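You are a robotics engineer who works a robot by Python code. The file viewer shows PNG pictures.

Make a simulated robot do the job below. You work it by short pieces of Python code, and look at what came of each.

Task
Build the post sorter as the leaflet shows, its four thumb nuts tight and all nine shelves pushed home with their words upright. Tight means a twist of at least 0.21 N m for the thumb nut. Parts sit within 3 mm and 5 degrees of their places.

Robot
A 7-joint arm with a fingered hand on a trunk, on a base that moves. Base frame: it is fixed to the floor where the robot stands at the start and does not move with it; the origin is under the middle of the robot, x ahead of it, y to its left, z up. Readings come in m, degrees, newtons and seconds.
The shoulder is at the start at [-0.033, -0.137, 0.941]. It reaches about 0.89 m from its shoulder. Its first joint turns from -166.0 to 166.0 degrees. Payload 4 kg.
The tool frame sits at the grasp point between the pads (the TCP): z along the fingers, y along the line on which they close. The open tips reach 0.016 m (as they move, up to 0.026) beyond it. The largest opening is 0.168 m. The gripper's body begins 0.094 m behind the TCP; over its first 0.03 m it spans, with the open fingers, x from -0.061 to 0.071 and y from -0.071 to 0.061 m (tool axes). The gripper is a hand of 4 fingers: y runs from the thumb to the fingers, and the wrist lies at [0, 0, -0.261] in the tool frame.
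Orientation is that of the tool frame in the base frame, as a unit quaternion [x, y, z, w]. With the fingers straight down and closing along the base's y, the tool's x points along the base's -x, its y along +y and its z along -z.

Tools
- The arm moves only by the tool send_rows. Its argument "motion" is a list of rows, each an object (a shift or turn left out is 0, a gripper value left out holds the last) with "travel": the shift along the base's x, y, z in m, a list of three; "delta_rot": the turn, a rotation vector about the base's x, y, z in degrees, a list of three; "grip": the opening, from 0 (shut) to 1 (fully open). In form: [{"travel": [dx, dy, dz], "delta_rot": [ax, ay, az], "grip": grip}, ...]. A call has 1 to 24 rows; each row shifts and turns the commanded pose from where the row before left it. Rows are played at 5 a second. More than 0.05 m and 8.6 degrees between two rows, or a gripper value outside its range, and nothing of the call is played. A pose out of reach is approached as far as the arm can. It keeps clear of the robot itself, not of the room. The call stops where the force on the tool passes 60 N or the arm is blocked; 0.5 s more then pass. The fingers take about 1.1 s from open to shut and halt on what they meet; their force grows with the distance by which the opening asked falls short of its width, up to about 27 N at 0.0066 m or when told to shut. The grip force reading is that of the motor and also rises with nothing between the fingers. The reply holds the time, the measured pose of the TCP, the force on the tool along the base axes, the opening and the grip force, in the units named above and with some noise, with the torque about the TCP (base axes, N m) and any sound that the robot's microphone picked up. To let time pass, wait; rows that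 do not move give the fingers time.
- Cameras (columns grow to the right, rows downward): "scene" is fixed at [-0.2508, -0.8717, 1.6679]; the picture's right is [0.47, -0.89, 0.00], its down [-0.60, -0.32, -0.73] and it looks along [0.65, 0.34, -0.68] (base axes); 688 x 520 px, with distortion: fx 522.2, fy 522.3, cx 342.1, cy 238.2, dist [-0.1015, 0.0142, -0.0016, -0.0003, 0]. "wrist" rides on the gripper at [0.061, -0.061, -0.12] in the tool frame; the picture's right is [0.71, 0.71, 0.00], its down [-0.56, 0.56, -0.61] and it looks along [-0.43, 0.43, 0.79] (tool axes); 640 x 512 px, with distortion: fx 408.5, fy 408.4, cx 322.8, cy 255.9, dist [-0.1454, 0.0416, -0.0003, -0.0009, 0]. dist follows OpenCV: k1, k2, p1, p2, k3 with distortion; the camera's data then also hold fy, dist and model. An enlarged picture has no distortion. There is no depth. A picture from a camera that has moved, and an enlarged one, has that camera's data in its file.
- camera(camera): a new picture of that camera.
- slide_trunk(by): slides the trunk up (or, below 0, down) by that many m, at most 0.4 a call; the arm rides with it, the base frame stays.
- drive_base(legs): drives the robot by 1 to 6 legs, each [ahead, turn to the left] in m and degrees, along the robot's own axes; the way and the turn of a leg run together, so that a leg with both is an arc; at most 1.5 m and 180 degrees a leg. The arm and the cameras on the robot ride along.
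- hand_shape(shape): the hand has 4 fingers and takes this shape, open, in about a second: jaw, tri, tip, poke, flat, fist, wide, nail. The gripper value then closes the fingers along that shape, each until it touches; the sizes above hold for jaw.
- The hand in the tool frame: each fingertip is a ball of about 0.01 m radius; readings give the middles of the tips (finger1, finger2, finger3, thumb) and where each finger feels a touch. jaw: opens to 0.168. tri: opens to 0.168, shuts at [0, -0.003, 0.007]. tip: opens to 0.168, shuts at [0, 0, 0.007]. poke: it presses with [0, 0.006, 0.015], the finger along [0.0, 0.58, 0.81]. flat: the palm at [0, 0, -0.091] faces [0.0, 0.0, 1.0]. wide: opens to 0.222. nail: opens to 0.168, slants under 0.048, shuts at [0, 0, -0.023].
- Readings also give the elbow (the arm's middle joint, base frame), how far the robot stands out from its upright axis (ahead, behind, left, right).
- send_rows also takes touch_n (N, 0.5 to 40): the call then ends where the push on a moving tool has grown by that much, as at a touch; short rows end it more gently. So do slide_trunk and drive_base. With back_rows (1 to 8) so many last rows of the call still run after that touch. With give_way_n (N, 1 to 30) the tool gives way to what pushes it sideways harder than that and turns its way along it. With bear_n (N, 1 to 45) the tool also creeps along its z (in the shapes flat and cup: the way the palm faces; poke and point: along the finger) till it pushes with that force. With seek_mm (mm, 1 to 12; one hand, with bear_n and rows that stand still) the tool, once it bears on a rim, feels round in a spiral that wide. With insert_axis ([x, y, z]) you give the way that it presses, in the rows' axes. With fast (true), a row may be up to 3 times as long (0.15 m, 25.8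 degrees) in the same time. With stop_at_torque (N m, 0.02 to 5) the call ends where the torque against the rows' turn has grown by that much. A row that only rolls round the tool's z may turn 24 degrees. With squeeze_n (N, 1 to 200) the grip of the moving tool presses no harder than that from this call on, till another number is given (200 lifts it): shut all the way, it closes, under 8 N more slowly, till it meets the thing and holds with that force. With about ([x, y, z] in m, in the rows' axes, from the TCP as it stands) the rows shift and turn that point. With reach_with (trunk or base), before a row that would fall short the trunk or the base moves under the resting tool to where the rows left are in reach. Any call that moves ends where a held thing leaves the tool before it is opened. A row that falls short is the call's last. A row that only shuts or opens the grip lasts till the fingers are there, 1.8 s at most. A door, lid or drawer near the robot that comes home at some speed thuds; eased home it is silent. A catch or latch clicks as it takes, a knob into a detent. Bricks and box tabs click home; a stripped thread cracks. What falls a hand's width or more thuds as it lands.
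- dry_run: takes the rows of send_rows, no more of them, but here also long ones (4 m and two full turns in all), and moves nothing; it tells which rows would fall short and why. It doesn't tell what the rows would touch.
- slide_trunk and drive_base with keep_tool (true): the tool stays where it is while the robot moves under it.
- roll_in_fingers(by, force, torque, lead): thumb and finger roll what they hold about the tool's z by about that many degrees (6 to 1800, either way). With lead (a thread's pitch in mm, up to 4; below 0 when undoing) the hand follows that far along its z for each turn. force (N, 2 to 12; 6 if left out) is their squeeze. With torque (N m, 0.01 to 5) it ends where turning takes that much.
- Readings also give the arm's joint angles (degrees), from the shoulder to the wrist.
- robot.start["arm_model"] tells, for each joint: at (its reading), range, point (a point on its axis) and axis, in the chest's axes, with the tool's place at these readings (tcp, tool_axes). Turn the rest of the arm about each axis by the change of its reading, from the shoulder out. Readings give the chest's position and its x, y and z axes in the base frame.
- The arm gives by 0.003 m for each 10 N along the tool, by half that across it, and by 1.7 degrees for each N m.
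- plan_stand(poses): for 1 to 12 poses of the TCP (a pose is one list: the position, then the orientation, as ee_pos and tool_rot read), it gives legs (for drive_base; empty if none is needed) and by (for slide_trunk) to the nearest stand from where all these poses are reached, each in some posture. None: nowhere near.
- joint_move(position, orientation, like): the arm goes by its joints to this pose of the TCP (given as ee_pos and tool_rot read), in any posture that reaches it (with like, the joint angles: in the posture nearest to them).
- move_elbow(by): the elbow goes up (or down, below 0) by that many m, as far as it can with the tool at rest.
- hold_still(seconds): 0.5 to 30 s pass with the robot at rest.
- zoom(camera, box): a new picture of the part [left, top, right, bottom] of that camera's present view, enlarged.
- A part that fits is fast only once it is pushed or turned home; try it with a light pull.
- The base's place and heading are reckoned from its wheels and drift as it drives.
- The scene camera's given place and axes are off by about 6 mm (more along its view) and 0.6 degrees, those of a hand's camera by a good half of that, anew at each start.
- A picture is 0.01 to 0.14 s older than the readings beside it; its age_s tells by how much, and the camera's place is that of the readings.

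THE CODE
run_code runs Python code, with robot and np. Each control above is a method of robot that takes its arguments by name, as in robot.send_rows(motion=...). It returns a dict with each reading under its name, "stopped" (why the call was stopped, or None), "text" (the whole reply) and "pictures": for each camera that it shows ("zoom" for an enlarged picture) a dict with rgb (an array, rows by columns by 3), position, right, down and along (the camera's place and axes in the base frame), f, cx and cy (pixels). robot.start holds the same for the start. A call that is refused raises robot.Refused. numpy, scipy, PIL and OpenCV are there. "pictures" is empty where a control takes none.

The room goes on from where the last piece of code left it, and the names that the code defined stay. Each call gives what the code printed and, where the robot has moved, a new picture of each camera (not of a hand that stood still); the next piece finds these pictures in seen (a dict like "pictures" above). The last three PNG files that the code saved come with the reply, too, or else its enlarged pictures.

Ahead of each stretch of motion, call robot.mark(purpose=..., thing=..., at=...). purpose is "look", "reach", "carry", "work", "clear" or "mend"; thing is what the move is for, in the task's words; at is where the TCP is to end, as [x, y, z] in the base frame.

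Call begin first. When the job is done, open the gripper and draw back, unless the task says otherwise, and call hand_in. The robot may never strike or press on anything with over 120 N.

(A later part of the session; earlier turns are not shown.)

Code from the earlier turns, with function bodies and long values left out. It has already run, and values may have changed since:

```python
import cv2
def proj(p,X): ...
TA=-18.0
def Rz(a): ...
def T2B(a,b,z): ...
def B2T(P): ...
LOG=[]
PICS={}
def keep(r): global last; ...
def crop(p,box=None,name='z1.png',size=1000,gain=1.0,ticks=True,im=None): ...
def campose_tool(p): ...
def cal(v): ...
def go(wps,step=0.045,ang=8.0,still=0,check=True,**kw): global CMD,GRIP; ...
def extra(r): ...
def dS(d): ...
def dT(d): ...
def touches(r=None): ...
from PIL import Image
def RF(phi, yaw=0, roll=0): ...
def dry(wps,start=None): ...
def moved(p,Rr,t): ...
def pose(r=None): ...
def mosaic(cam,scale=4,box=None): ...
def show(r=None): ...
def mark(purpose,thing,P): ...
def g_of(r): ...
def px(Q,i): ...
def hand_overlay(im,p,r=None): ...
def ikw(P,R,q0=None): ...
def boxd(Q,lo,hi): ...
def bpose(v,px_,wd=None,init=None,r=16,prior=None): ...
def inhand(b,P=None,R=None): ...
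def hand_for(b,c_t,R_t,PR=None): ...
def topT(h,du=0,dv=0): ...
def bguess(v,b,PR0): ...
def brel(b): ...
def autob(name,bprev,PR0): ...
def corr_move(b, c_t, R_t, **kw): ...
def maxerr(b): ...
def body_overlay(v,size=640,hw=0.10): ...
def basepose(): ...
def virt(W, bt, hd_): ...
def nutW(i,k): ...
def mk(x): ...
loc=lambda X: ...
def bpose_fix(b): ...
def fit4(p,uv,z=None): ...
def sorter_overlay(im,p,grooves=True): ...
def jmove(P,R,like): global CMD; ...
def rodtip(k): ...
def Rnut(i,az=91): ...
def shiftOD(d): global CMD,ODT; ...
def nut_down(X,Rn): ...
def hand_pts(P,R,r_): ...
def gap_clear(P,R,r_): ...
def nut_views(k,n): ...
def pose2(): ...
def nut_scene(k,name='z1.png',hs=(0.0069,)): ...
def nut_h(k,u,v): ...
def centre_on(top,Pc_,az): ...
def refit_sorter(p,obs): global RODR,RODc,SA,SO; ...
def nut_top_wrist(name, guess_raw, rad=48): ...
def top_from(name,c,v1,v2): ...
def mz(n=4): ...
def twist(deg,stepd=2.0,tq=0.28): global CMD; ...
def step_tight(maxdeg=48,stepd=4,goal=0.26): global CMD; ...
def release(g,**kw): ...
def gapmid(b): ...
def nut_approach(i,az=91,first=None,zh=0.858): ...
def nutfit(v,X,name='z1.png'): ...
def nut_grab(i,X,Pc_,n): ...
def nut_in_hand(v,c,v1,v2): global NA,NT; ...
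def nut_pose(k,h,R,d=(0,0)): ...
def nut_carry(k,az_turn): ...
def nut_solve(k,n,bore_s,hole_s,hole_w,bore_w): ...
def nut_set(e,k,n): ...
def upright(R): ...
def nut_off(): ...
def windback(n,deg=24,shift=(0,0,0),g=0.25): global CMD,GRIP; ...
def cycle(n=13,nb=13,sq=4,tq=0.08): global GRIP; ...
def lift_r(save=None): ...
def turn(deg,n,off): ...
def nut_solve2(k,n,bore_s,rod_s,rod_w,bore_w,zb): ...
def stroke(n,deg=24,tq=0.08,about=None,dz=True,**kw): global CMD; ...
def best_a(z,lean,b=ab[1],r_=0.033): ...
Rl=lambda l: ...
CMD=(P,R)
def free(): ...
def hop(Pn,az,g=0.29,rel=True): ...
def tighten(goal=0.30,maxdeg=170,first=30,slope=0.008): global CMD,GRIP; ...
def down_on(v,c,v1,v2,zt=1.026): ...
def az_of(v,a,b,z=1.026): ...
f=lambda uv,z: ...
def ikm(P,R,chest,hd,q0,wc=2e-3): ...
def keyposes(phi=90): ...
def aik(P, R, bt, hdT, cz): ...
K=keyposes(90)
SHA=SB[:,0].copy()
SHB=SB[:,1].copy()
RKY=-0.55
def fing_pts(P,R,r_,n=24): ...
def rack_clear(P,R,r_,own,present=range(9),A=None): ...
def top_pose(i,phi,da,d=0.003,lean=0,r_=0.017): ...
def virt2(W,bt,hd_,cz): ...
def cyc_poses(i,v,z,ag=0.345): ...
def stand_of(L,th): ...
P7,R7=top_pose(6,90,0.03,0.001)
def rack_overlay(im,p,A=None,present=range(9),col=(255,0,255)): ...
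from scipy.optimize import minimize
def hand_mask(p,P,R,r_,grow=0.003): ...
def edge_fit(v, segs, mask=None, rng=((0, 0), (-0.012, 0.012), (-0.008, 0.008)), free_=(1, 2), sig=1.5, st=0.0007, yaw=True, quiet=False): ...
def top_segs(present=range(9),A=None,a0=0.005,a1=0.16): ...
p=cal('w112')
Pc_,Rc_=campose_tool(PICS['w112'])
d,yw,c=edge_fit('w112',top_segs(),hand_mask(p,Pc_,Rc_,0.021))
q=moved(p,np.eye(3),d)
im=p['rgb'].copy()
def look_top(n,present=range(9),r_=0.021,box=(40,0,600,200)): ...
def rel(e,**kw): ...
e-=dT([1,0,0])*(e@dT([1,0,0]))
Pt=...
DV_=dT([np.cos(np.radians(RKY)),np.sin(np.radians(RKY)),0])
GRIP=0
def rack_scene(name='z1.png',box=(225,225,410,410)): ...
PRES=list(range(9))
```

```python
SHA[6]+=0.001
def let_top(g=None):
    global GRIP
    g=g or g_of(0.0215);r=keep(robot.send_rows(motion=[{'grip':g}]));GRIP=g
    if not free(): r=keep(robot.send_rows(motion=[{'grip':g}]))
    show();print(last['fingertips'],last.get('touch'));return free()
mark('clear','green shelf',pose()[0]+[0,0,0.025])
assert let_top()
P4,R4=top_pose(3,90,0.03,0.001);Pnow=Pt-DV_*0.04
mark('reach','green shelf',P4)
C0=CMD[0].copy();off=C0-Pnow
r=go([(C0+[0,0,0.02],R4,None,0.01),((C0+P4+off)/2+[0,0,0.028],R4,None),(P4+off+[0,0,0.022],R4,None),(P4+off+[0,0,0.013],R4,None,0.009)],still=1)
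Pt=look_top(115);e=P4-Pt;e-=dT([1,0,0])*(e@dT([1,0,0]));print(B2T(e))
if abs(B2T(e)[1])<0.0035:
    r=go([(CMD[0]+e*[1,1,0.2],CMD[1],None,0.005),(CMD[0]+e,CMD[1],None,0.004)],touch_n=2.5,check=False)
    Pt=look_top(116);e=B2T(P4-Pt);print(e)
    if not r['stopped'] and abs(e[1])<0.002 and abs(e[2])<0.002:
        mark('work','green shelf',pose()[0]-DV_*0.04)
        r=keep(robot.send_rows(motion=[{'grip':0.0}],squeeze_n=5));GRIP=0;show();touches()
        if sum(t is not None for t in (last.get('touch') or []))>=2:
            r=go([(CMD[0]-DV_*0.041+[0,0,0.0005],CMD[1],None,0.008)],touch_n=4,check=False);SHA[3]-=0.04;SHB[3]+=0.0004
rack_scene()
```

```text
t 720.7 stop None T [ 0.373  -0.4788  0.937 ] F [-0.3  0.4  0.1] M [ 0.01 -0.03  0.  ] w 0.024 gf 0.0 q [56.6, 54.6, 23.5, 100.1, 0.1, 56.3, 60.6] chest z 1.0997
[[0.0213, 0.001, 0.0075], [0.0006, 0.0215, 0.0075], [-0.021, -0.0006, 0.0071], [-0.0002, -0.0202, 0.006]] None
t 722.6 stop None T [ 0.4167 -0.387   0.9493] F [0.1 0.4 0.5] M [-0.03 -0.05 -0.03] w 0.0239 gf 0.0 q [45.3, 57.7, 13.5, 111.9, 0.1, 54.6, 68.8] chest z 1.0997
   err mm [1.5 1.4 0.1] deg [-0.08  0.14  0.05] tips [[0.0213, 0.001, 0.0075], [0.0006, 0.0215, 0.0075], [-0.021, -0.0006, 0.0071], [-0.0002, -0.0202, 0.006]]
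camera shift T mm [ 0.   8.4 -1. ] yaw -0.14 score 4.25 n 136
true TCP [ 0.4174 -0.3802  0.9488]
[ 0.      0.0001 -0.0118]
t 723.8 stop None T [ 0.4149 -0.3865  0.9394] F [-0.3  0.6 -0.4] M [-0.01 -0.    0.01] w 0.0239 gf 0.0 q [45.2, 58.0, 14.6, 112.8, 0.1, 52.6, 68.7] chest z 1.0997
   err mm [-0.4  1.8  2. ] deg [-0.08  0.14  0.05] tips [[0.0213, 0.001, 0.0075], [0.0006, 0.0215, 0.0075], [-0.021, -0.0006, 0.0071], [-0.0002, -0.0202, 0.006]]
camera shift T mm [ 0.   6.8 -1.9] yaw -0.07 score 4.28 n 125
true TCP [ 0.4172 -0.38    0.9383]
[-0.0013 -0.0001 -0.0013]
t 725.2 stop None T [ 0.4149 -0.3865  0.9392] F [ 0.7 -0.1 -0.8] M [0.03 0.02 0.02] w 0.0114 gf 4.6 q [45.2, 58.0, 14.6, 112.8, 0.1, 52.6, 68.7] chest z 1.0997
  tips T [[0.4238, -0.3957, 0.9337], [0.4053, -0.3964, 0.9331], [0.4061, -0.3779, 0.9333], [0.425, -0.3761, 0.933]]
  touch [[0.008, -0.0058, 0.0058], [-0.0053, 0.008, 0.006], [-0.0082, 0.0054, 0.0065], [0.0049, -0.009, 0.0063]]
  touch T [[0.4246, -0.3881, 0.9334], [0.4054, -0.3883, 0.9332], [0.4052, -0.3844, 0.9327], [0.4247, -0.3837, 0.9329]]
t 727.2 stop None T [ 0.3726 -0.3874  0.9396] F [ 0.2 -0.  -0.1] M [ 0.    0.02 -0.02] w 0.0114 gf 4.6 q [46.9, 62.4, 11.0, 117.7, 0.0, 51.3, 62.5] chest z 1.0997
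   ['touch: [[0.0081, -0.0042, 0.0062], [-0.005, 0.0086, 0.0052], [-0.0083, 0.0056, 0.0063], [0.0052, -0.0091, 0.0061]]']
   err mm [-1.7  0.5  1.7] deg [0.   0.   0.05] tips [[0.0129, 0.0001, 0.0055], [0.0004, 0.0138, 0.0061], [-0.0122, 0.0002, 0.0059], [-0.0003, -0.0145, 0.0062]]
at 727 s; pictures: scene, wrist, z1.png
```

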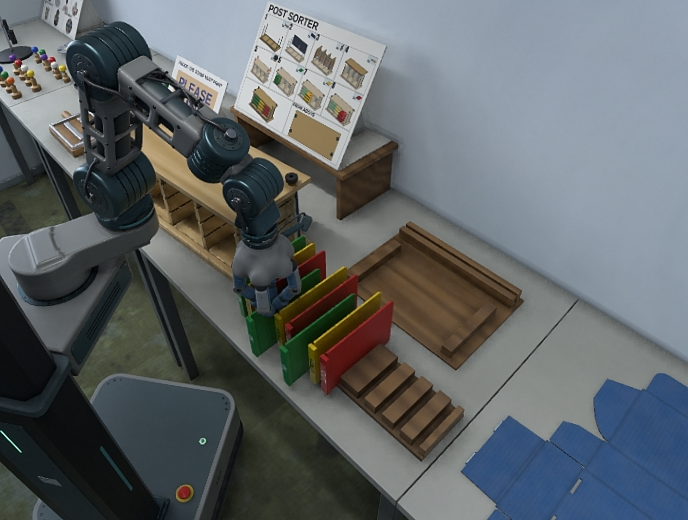

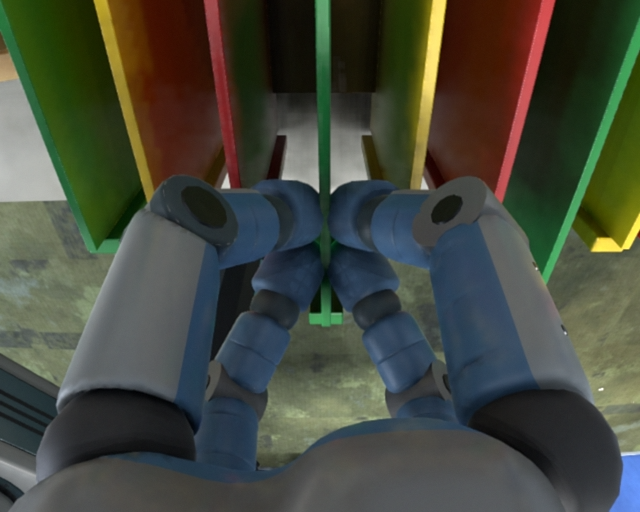

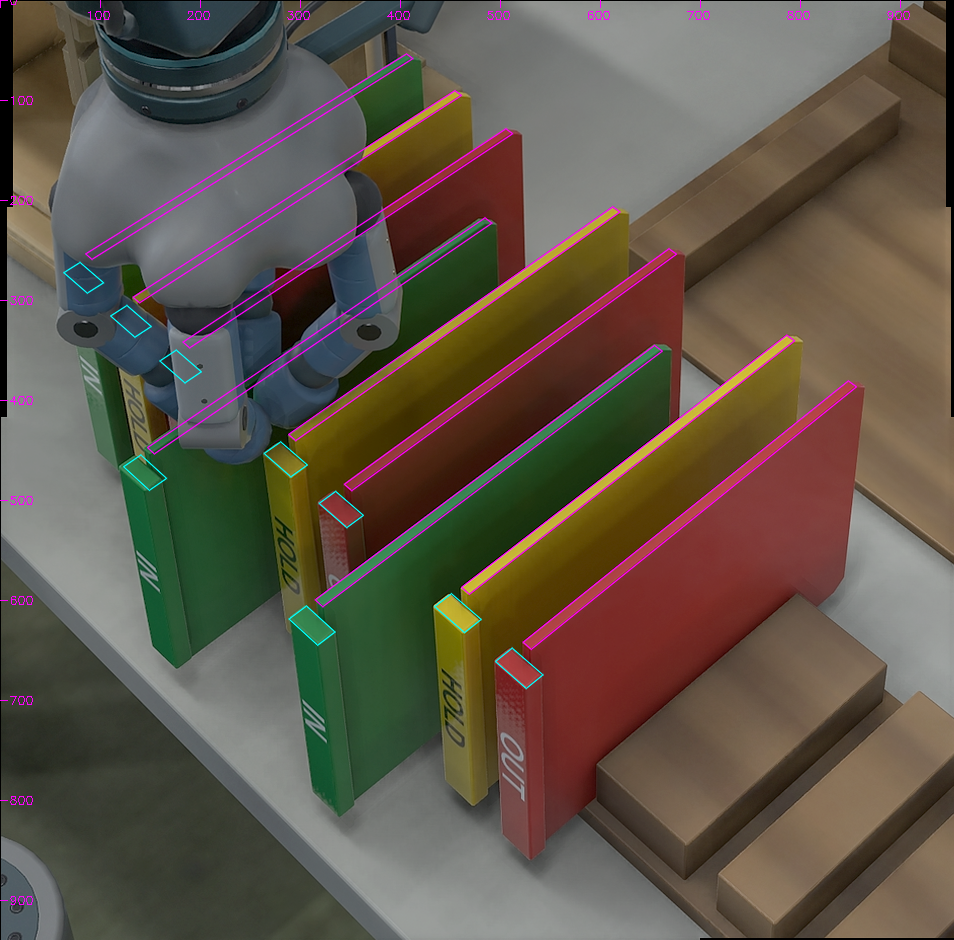

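```python
SHA[3]-=0.0012
mark('clear','green shelf',pose()[0]+[0,0,0.025])
assert let_top()
P1,R1=top_pose(0,55,0.014,0.0,r_=0.0145)
Pnow=Pt-DV_*0.041+dT([0.002,0,0]);C0=CMD[0].copy();off=C0-Pnow;print(B2T(off))
W=[(Pnow+[0,0,0.02],CMD[1]),((Pnow+P1)/2+dT([-0.01,0,0.03]),RF(68,RKY)),(P1+dT([-0.016,0,0.024]),R1),(P1+dT([-0.007,0,0.014]),R1)]
for w in W+[(P1,R1)]: print(rack_clear(*w,0.0215,0))
mark('reach','green shelf',P1)
r=go([(W[0][0]+off,W[0][1],None,0.01),(W[1][0]+off,W[1][1],None),(W[2][0]+off,R1,None),(W[3][0]+off,R1,None,0.009)],still=1)
PICS['w117']=mosaic('wrist',2);p=cal('w117');Pc_,Rc_=campose_tool(PICS['w117'])
d,yw,c=edge_fit('w117',top_segs(),hand_mask(p,Pc_,Rc_,0.021))
q=moved(p,np.eye(3),d);im=p['rgb'].copy();rack_overlay(im,q);crop(p,(0,0,1452,1000),'z1.png',1452,1.2,im=im)
print(B2T(Pc_),B2T(Pc_+d),B2T(P1))
```

```text
t 728.4 stop None T [ 0.373  -0.3874  0.94  ] F [-1.4  0.2  0.7] M [ 0.01 -0.02  0.02] w 0.0233 gf 0.1 q [46.9, 62.4, 11.0, 117.6, 0.1, 51.4, 62.6] chest z 1.0997
[[0.0209, -0.0004, 0.0054], [-0.0003, 0.0211, 0.0064], [-0.0207, 0.0004, 0.0074], [0.0005, -0.0198, 0.0065]] None
[-0.004  -0.0083 -0.0004]
{'ownplate': 0.0657, 'ownbar': 0.0649, 'plates': 0.0137, 'bars': 0.02, 'sorter': 0.089, 'table': 0.1408}
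{'ownplate': 0.0307, 'ownbar': 0.0328, 'plates': 0.0185, 'bars': 0.0258, 'sorter': 0.0495, 'table': 0.1478}
{'ownplate': 0.0152, 'ownbar': 0.0206, 'plates': 0.0152, 'bars': 0.0207, 'sorter': 0.0237, 'table': 0.1417}
{'ownplate': 0.0068, 'ownbar': 0.0112, 'plates': 0.007, 'bars': 0.0115, 'sorter': 0.0134, 'table': 0.1317}
{'ownplate': 0.0027, 'ownbar': 0.0032, 'plates': -0.0022, 'bars': 0.0008, 'sorter': 0.0061, 'table': 0.1177}
t 730.8 stop None T [ 0.38   -0.2931  0.9588] F [0.  0.9 0.5] M [-0.03 -0.02  0.02] w 0.0236 gf 0.1 q [45.1, 106.2, 0.6, 142.8, -45.5, 42.5, 50.6] chest z 1.1003
   err mm [-3.   2.5  2.6] deg [-0.22 -0.07 -0.05] tips [[0.0209, -0.0004, 0.0054], [-0.0003, 0.0211, 0.0064], [-0.0207, 0.0004, 0.0074], [0.0005, -0.0198, 0.0065]]
camera shift T mm [ 0.   7.3 -2.6] yaw -0.18 score 4.62 n 169
[ 0.3818 -0.2941  0.9607] [ 0.3818 -0.2868  0.9582] [ 0.394  -0.2873  0.9426]
at 731 s; pictures: scene, wrist, z1.png
```

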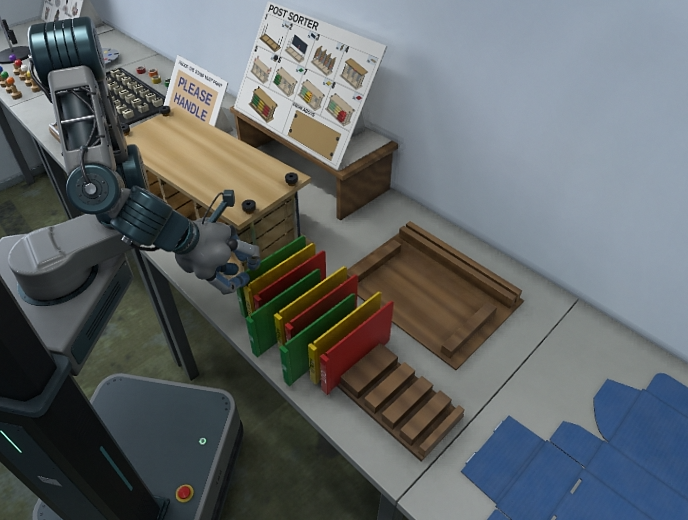

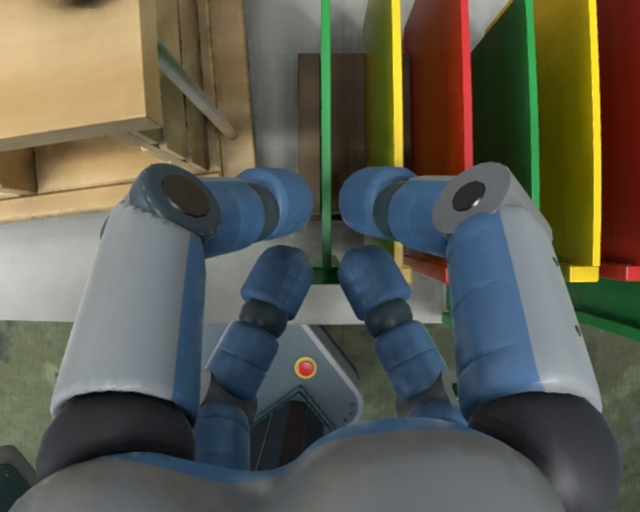

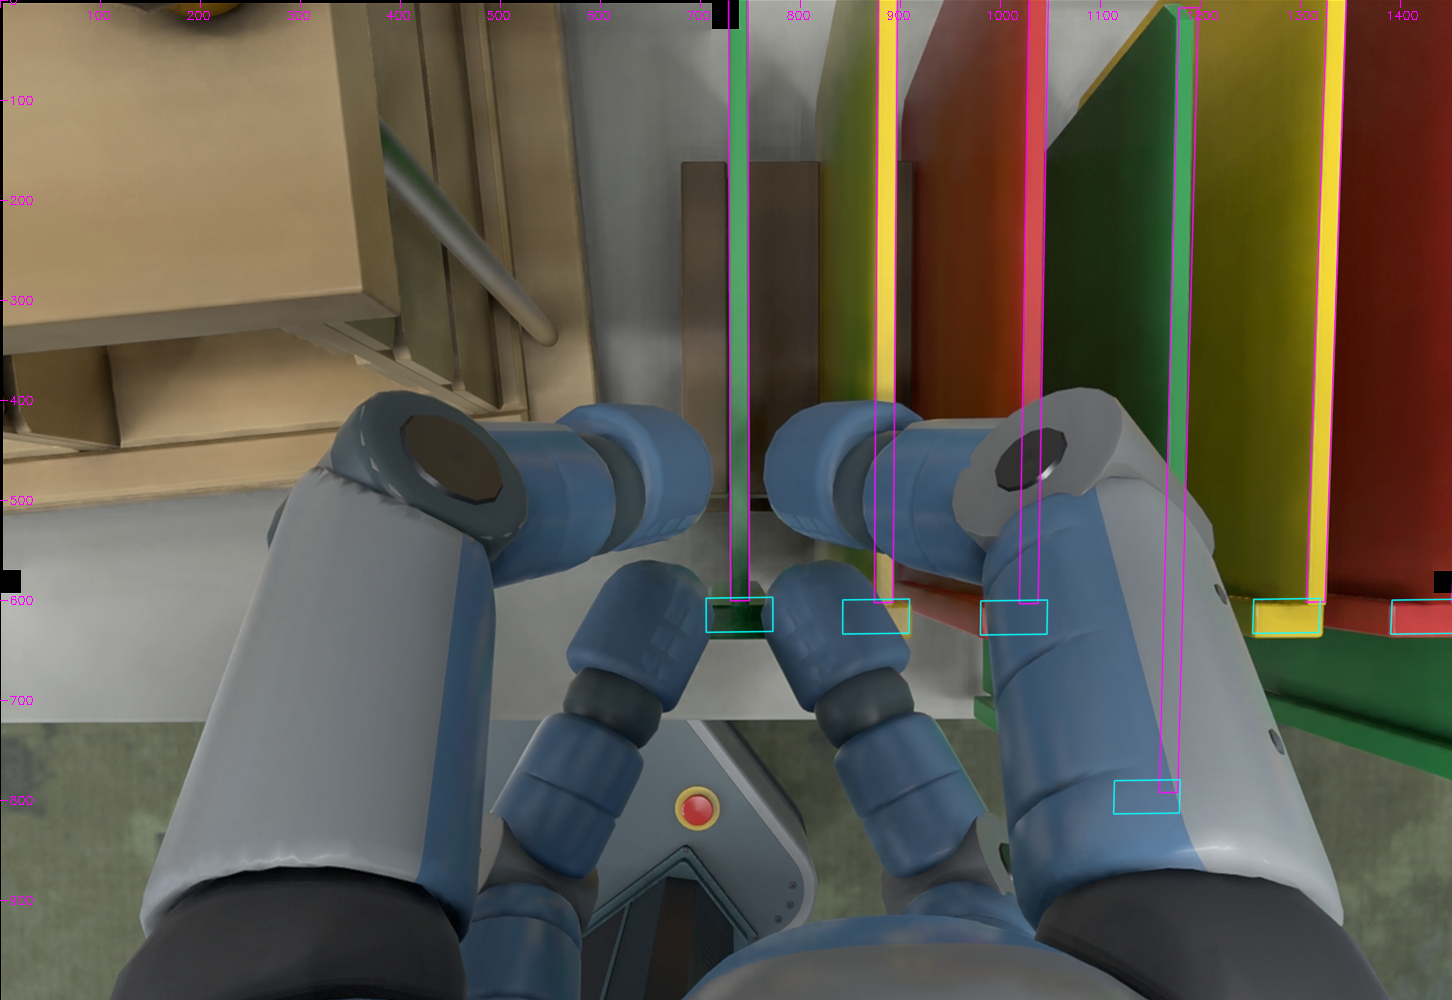

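```python
Pt=Pc_+d+dT([0.001,0,0]);e=P1+dT([0,0.0004,0])-Pt
print(dry([(CMD[0]+e,CMD[1],None),(CMD[0]+e-DV_*0.041,CMD[1],None),(CMD[0]+e-DV_*0.05+[0,0,0.03],CMD[1],None)]))
r=go([(CMD[0]+e*[1,1,0.45],CMD[1],None,0.007),(CMD[0]+e,CMD[1],None,0.004)],touch_n=2.5)
Pt=look_top(118);e=B2T(P1-Pt);print(e)
if not r['stopped'] and abs(e[1])<0.002 and abs(e[2])<0.0022:
    mark('work','green shelf',pose()[0]-DV_*0.04)
    r=keep(robot.send_rows(motion=[{'grip':0.0}],squeeze_n=5));GRIP=0;show();touches()
    if sum(t is not None for t in (last.get('touch') or []))>=2:
        r=go([(CMD[0]-DV_*0.040+[0,0,0.0005],CMD[1],None,0.008)],touch_n=4);SHA[0]-=0.04;SHB[0]+=0.0004
rack_scene(box=(200,215,410,410))
```

```text
every row is in reach
fingertips at the last pose, as now bent (base frame): [[0.245, -0.403, 0.973], [0.223, -0.396, 0.956], [0.232, -0.368, 0.956], [0.254, -0.376, 0.973]]
t 732.4 stop None T [ 0.3944 -0.2936  0.9426] F [ 0.6 -0.4  2.2] M [-0.02  0.03 -0.01] w 0.0238 gf 0.2 q [35.4, 110.5, 8.1, 137.6, -43.6, 37.7, 52.4] chest z 1.1
   ['touch: [-, [-0.0014, 0.0412, -0.0046], -, -]']
   err mm [0.2 2.1 2. ] deg [-0.32 -0.04 -0.08] tips [[0.0209, -0.0004, 0.0054], [-0.0004, 0.0213, 0.0061], [-0.0207, 0.0004, 0.0074], [0.0005, -0.0198, 0.0065]]
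camera shift T mm [ 0.   6.7 -1.3] yaw -0.14 score 3.59 n 104
true TCP [ 0.395  -0.2875  0.9417]
[-0.001   0.0002  0.0009]
t 733.7 stop None T [ 0.3945 -0.2933  0.9424] F [ 0.   0.3 -0.5] M [ 0.   -0.04  0.01] w 0.0077 gf 4.4 q [35.5, 110.4, 8.1, 137.7, -43.6, 37.7, 52.4] chest z 1.1
  tips T [[0.4052, -0.3019, 0.9415], [0.3897, -0.3034, 0.9314], [0.3912, -0.2841, 0.9316], [0.4048, -0.2863, 0.9426]]
  touch [[0.0053, -0.0014, 0.0103], [-0.0039, 0.0079, 0.0057], [-0.0078, 0.0043, 0.0075], [-0.0001, -0.0051, 0.0092]]
  touch T [[0.4043, -0.2962, 0.9367], [0.3909, -0.2962, 0.933], [0.3918, -0.2909, 0.9313], [0.4027, -0.2898, 0.9369]]
t 735.7 stop None T [ 0.3543 -0.2942  0.9433] F [-0.3  0.1  1.3] M [-0.   -0.02  0.  ] w 0.0078 gf 4.5 q [38.3, 116.8, 8.3, 137.4, -44.2, 42.9, 45.4] chest z 1.1
   ['touch: [[0.0056, -0.0008, 0.0105], [-0.0039, 0.0085, 0.0061], [-0.0088, 0.0039, 0.0069], [-0.0007, -0.0046, 0.0094]]']
   err mm [0.1 1.2 2.2] deg [-0.24 -0.17 -0.06] tips [[0.0105, -0.0005, 0.0064], [-0.0001, 0.0143, 0.0063], [-0.0129, -0.0002, 0.0069], [0.0, -0.0105, 0.0052]]
at 736 s; pictures: scene, wrist, z1.png
```

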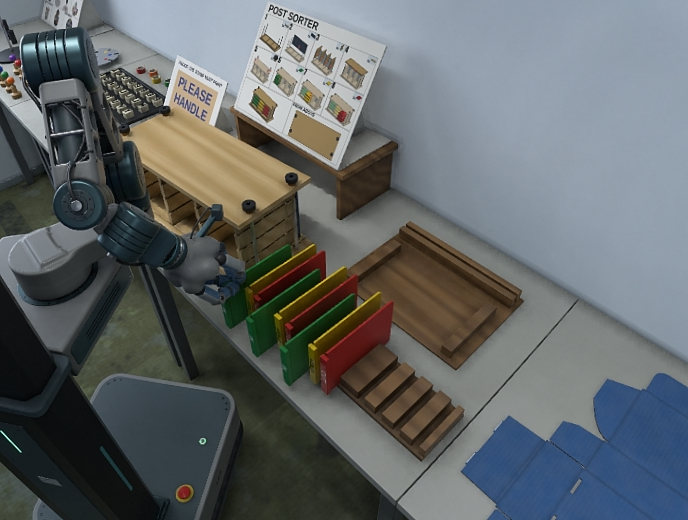

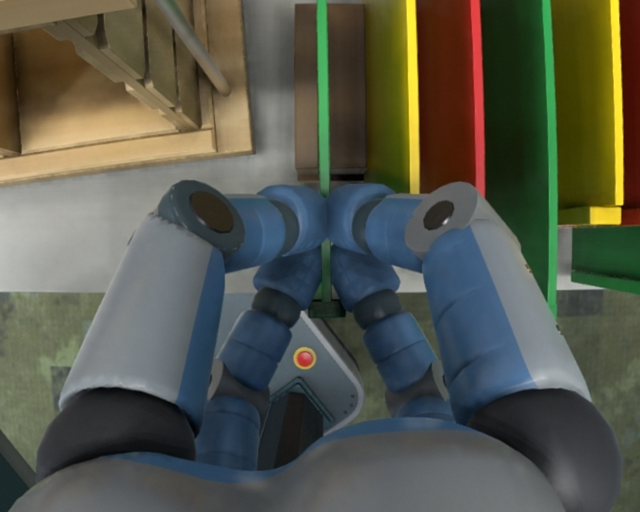

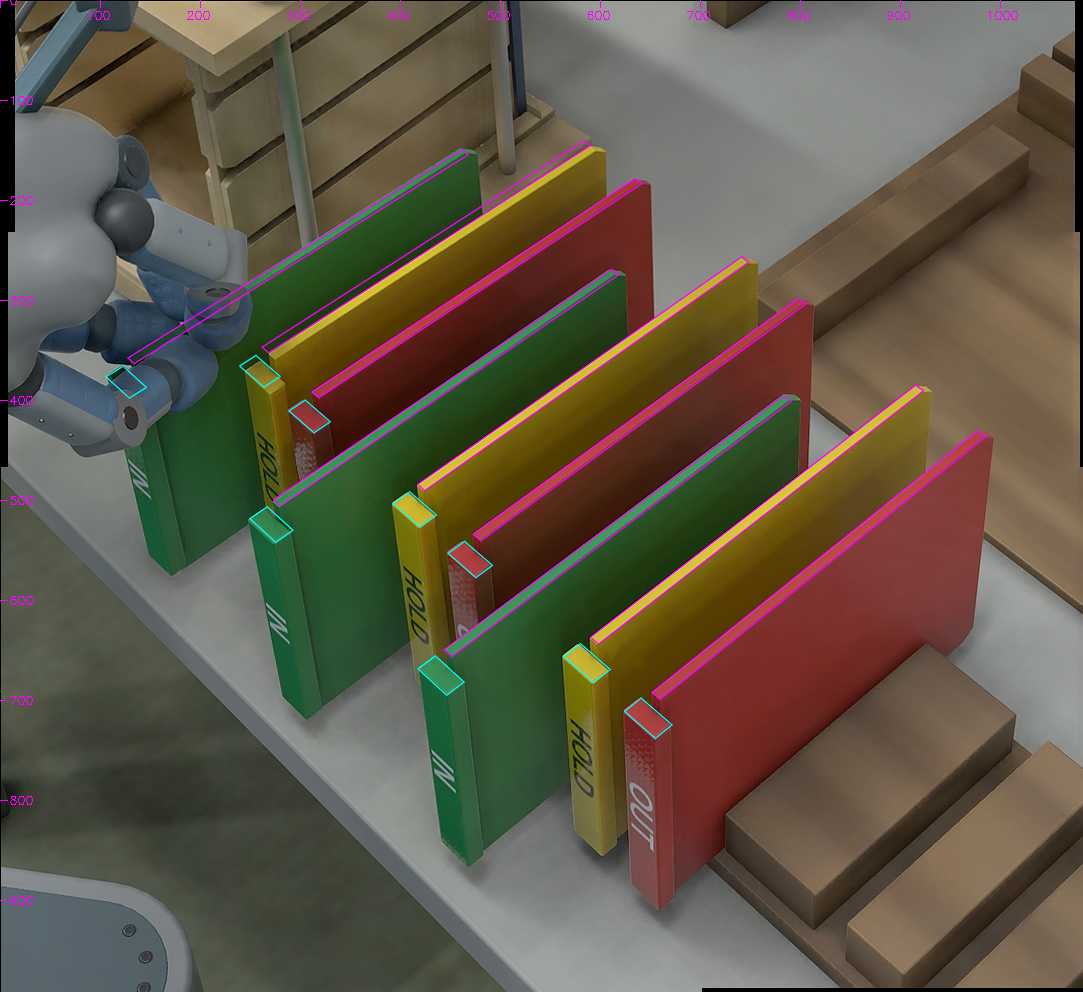

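```python
mark('clear','green shelf',pose()[0]+[0,0,0.035])
assert let_top(0.17)
r=go([(CMD[0]+dT([-0.006,0,0.018]),CMD[1],None,0.01),(CMD[0]+dT([-0.012,0,0.035]),CMD[1],0.3)])
mark('reach','green shelf',T2B(0.35,-0.288,0.889))
r=keep(robot.drive_base(legs=[[-0.52,-36]]));CMD=None;show(r);extra(r);print(basepose())
```

```text
t 736.9 stop None T [ 0.3545 -0.294   0.9433] F [ 0.5  0.7 -0.1] M [-0.01  0.01  0.  ] w 0.0286 gf 0.0 q [38.3, 116.7, 8.2, 137.4, -44.2, 43.0, 45.5] chest z 1.1
[[0.0239, 0.0001, 0.0078], [-0.0002, 0.0242, 0.0066], [-0.0243, -0.0005, 0.0067], [0.0005, -0.0229, 0.006]] None
t 737.9 stop None T [ 0.3416 -0.2929  0.9786] F [-0.1 -0.1  0.5] M [-0.01  0.01  0.03] w 0.0502 gf 0.0 q [40.4, 119.1, 2.5, 135.4, -50.3, 50.8, 50.0] chest z 1.1
   err mm [-0.6  2.4  2.5] deg [-0.32 -0.04 -0.08] tips [[0.0339, 0.0003, 0.0075], [0.0, 0.0341, 0.007], [-0.0342, 0.0001, 0.0072], [-0.0003, -0.0339, 0.0059]]
t 744.6 stop stopped in leg 1: the robot was blocked (the scanner: something stands in the base's way); the commanded pose is now the measured one T [-0.1273 -0.5401  0.9786] F [1.1 1.  0. ] M [-0.02 -0.01  0.01] w 0.0505 gf 0.0 q [40.4, 119.2, 2.6, 135.5, -50.3, 50.8, 49.9] chest z 1.1005
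   ["stopped in leg 1: the robot was blocked (the scanner: something stands in the base's way); the commanded pose is now the measured one"]
(array([-0.2802, -0.2215]), np.float64(9.913552941805309))
at 745 s; pictures: scene, wrist
```

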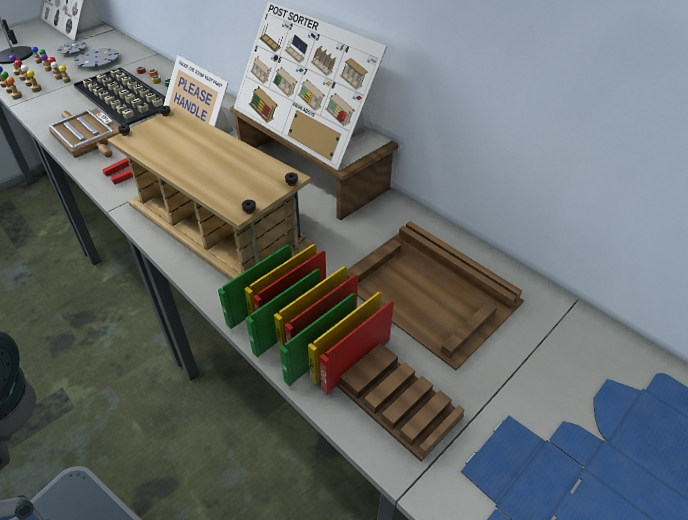

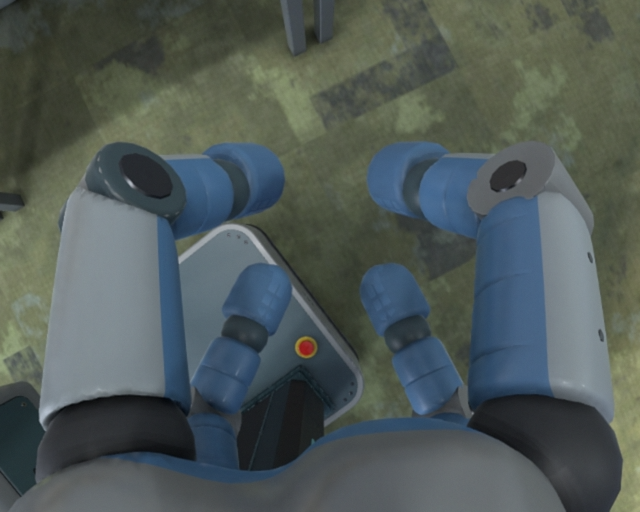

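```python
print(last['text'])
bt,hh=basepose();print(list(K))
for cz in (0.52,0.56,0.6,0.65,0.7,0.8,0.9,1.0,1.1):
    print(cz,[int(aik(P,R,bt,hh,cz)[1].max()) for P,R in K.values()])
for cz in (0.55,0.62,0.7):
    print('==',cz)
    for Wc in (cyc_poses(0,0.1335,0.8585)+cyc_poses(6,0.1335,0.9425)[:6],cyc_poses(2,-0.1335,0.8585,0.383)+cyc_poses(8,-0.1335,0.9425,0.383)):
        try: print('   ',dry(virt2(Wc,bt,hh,cz)).split('fingertips')[0][:700].replace('\n',' | '))
        except robot.Refused as ex: print('   ',ex)
```

```text
clock: 744.6
ee_pos: [-0.2917, -0.4662, 0.9786]
tool_rot: [-0.672, 0.677, -0.302, -0.002]
contact_force: [1.4, 0.6, 0.0]
torque: [-0.02, 0.0, 0.01]
gripper_width: 0.0505
grip_force: 0.0
shape: jaw
fingertips: [[0.0339, 0.0003, 0.0075], [0.0001, 0.0352, 0.0065], [-0.0342, 0.0001, 0.0072], [-0.0003, -0.0339, 0.0059]]
joint angles: [40.4, 119.2, 2.6, 135.5, -50.3, 50.8, 49.9]
elbow: [-0.2121, -0.2597, 1.3592]
trunk travel left (down, up): [-0.585, 0.005]
robot x, y, heading: [-0.3361, -0.1156, -8.5]
stands out: [0.26, 0.256, 0.267, 0.402]
chest position: [-0.3338, -0.1172, 1.1005]
chest axes: [[0.9887, -0.1501, 0.0], [0.1501, 0.9887, 0.0], [0.0, 0.0, 1.0]]
stops so far: 2
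stopped in leg 1: the robot was blocked (the scanner: something stands in the base's way); the commanded pose is now the measured one
['grasp9', 'back9', 'back7', 'back1', 'preR', 'preY', 'preG', 'inG', 'grasp1', 'preGtop', 'inR']
0.52 [26, 22, 25, -1, 25, 47, 48, 54, 42, 38, 57]
0.56 [32, 29, 31, 0, 25, 42, 48, 57, 39, 45, 52]
0.6 [38, 36, 36, 0, 22, 36, 48, 59, 35, 47, 46]
0.65 [44, 40, 36, 0, 17, 32, 47, 58, 31, 48, 40]
0.7 [48, 38, 30, -1, 12, 27, 45, 58, 27, 48, 37]
0.8 [49, 32, 23, -4, 5, 24, 38, 54, 19, 44, 31]
0.9 [44, 23, 20, -10, 0, 24, 31, 50, 11, 37, 31]
1.0 [38, 16, 12, 3, 12, 25, 25, 45, 11, 29, 23]
1.1 [33, 12, 12, 11, 14, 20, 24, 30, 19, 25, 21]
== 0.55
    would fall short: row 1, 2, 3, 4, 5, 6, 7, 8, 9, 10, 11, 12, 13, 14 (row 1: joint 2, 5 at its end (1 is at the shoulder); short by 0.539 m and 49.0 degrees; another posture of the arm reaches the last pose; with reach_with the robot looks for a place from which the rows are in reach) | 
    would fall short: row 1, 2, 3, 4, 5, 6, 7, 8, 9 (row 1: joint 2, 5 at its end (1 is at the shoulder); short by 0.528 m and 47.0 degrees; another posture of the arm reaches the last pose; with reach_with the robot looks for a place from which the rows are in reach) | 
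== 0.62
    would fall short: row 1, 2, 3, 4, 5, 6, 7, 8, 9, 10, 11, 12, 13, 14 (row 1: joint 2, 5 at its end (1 is at the shoulder); short by 0.484 m and 47.0 degrees; another posture of the arm reaches the last pose; with reach_with the robot looks for a place from which the rows are in reach) | 
    would fall short: row 1, 2, 3, 4, 5, 6, 7, 8, 9 (row 1: joint 2, 5 at its end (1 is at the shoulder); short by 0.468 m and 45.0 degrees; another posture of the arm reaches the last pose; with reach_with the robot looks for a place from which the rows are in reach) | 
== 0.7
    would fall short: row 1, 2, 3, 4, 5, 6, 7, 8, 9, 11, 12, 13, 14 (row 1: joint 2, 4, 5 at its end (1 is at the shoulder); short by 0.425 m and 44.0 degrees; another posture of the arm reaches the last pose; with reach_with the robot looks for a place from which the rows are in reach) | 
    would fall short: row 1, 2, 3, 4, 5, 6 (row 1: joint 2, 5 at its end (1 is at the shoulder); short by 0.387 m and 40.0 degrees; another posture of the arm reaches the last pose; with reach_with the robot looks for a place from which the rows are in reach) |
at 745 s; pictures: scene, wrist
```

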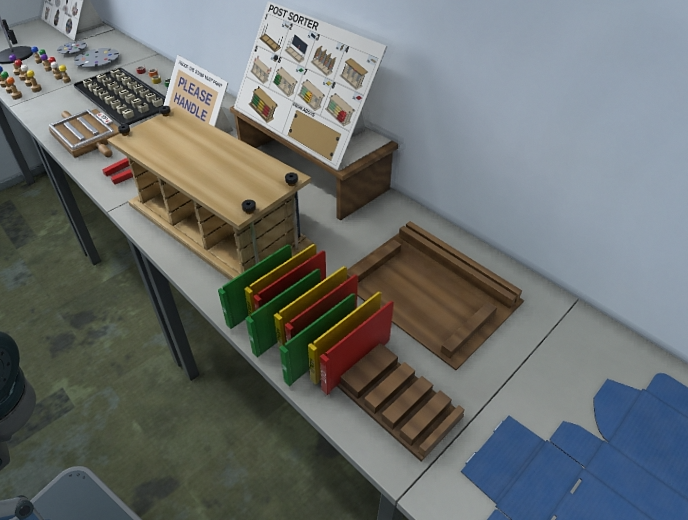

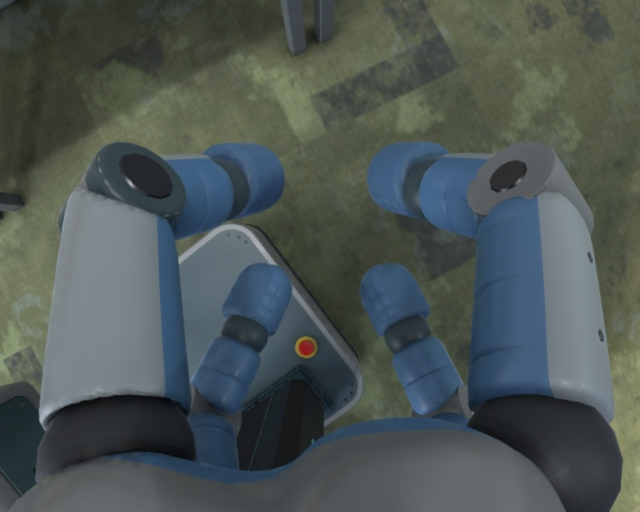

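```python
G=np.array([T2B(a,b,z) for a in (-0.6,-0.7) for b in np.arange(-0.7,0.31,0.1) for z in (0.0,0.3)])
out=[]
for k,p in PICS.items():
    if k[0]!='w' or 'position' not in p: continue
    uv=proj(p,G);H,W_=p['rgb'].shape[:2];dpt=(G-p['position'])@np.array(p['along'])
    ok=(dpt>0.1)&(uv[:,0]>0)&(uv[:,0]<W_)&(uv[:,1]>0)&(uv[:,1]<min(H,p['cy']+0.36*p['f']))
    if ok.sum(): out.append((int(ok.sum()),k,p['rgb'].shape[:2],B2T(np.array(p['position'])).round(2).tolist(),B2T(np.array(p['along'])).round(2).tolist()))
for o in sorted(out,reverse=True)[:10]: print(o)
print([ (l['clock'],l['robot x, y, heading'],l['stopped']) for i,l in enumerate(LOG) if 'ee_pos' in l and (i==0 or l['robot x, y, heading']!=[x for x in LOG[:i] if 'ee_pos' in x][-1]['robot x, y, heading'])][:30])
```

```text
(44, 'w112', (1163, 1453), [0.5, -0.47, 1.08], [-0.61, 0.0, -0.79])
(17, 'w94', (1163, 1453), [0.55, 0.32, 1.15], [-0.06, -0.61, -0.79])
(1, 'w56', (1746, 2180), [0.61, 0.17, 1.24], [0.04, -0.61, -0.79])
[(8.4, [0.0237, -0.0942, -76.0], "stopped in leg 2: the robot was blocked (the scanner: something stands in the base's way); the commanded pose is now the measured one"), (9.9, [0.0237, -0.0943, -76.0], None), (16.9, [0.0105, -0.2846, -16.9], None), (19.2, [0.0104, -0.2846, -16.9], None), (159.2, [0.0105, -0.2846, -17.0], None), (159.8, [0.0104, -0.2846, -16.9], None), (172.1, [0.0106, -0.2847, -16.9], None), (173.0, [0.0104, -0.2846, -16.9], None), (175.7, [0.0105, -0.2846, -16.9], None), (180.0, [0.0104, -0.2846, -16.9], None), (193.0, [-0.2799, -0.1935, -17.6], None), (193.9, [-0.2796, -0.1936, -17.6], None), (215.3, [-0.2796, -0.1936, -17.5], "stopped in row 4: the force on the tool changed by as much as was asked; the commanded pose now lies on the row's line, as far along as the tool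 got"), (217.4, [-0.2796, -0.1936, -17.6], None), (234.6, [-0.2797, -0.1936, -17.6], "stopped in row 9: the force on the tool changed by as much as was asked; the commanded pose now lies on the row's line, as far along as the tool got"), (237.8, [-0.2796, -0.1936, -17.6], None), (257.9, [-0.2794, -0.1935, 18.5], None), (261.6, [-0.2794, -0.1935, 18.4], None), (263.9, [0.0347, -0.0859, 18.0], None), (266.4, [0.0344, -0.086, 18.0], None), (650.0, [0.0345, -0.086, 18.0], 'stopped in row 13: the torque grew by the amount asked; the commanded pose is now the measured one'), (651.5, [0.0344, -0.086, 18.0], None), (744.6, [-0.3361, -0.1156, -8.5], "stopped in leg 1: the robot was blocked (the scanner: something stands in the base's way); the commanded pose is now the measured one")]
at 745 s; pictures: none, as the robot has not moved
```

```python
def floor_map(keys,name):
    aa=np.arange(0.5,-1.3,-0.003);bb=np.arange(0.9,-1.2,-0.003);A_,B_=np.meshgrid(aa,bb,indexing='ij');X=np.stack([A_,B_,0*A_],-1).reshape(-1,3)@Rz(TA).T
    outs=[]
    for k in keys:
        p=cal(k);uv=proj(p,X).astype(np.float32);uv[((X-p['position'])@np.array(p['along']))<0.1]=-1
        im=cv2.remap(p['rgb'],uv[:,0].reshape(A_.shape),uv[:,1].reshape(A_.shape),cv2.INTER_LINEAR)
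        bt,hh=basepose();c=np.array([[0.26,0.267],[-0.256,0.267],[-0.256,-0.267],[0.26,-0.267]])@Rz(hh)[:2,:2].T+bt
        cv2.polylines(im,[np.stack([(0.9-c[:,1])/0.003,(0.5-c[:,0])/0.003],1).astype(np.int32)],True,(255,0,255),1);outs.append(im)
    Image.fromarray(np.hstack(outs)).save(name)
floor_map(['w112','w94'],'z1.png')
print([(k,B2T(np.array(p['along'])).round(2).tolist(),p['rgb'].shape[:2]) for k,p in PICS.items() if k[0]=='w' and B2T(np.array(p['along']))[0]<-0.15])
```

```text
[('w37', [-0.17, 0.0, -0.99], (1746, 2180)), ('w66', [-0.2, -0.57, -0.79], (505, 632)), ('w68', [-0.25, -0.56, -0.79], (503, 630)), ('w69', [-0.28, -0.55, -0.79], (503, 630)), ('w70', [-0.31, -0.53, -0.79], (503, 630)), ('w71', [-0.31, -0.53, -0.79], (503, 630)), ('w72', [-0.34, -0.52, -0.79], (503, 630)), ('w92', [-0.32, 0.52, -0.79], (503, 630)), ('w112', [-0.61, 0.0, -0.79], (1163, 1453)), ('w113', [-0.61, 0.0, -0.79], (561, 1258)), ('w114', [-0.62, 0.0, -0.79], (561, 1258)), ('w115', [-0.62, 0.0, -0.79], (561, 1258)), ('w116', [-0.62, 0.0, -0.79], (561, 1258))]
at 745 s; pictures: z1.png
```

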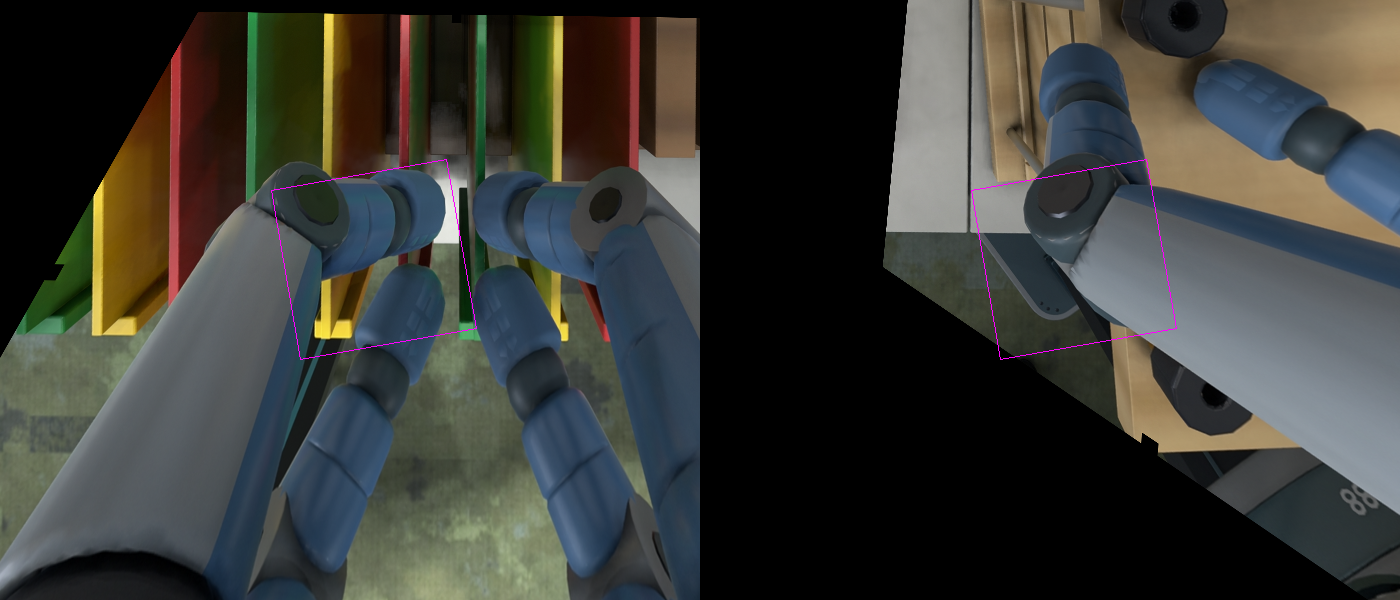

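```python
PICS['w119']=mosaic('wrist',2);PICS['s119']=mosaic('scene',1.5)
floor_map(['w119','s119'],'z1.png');crop(PICS['w119'],None,'z2.png',1452,1.4)
```

```text
at 745 s; pictures: z1.png, z2.png
```

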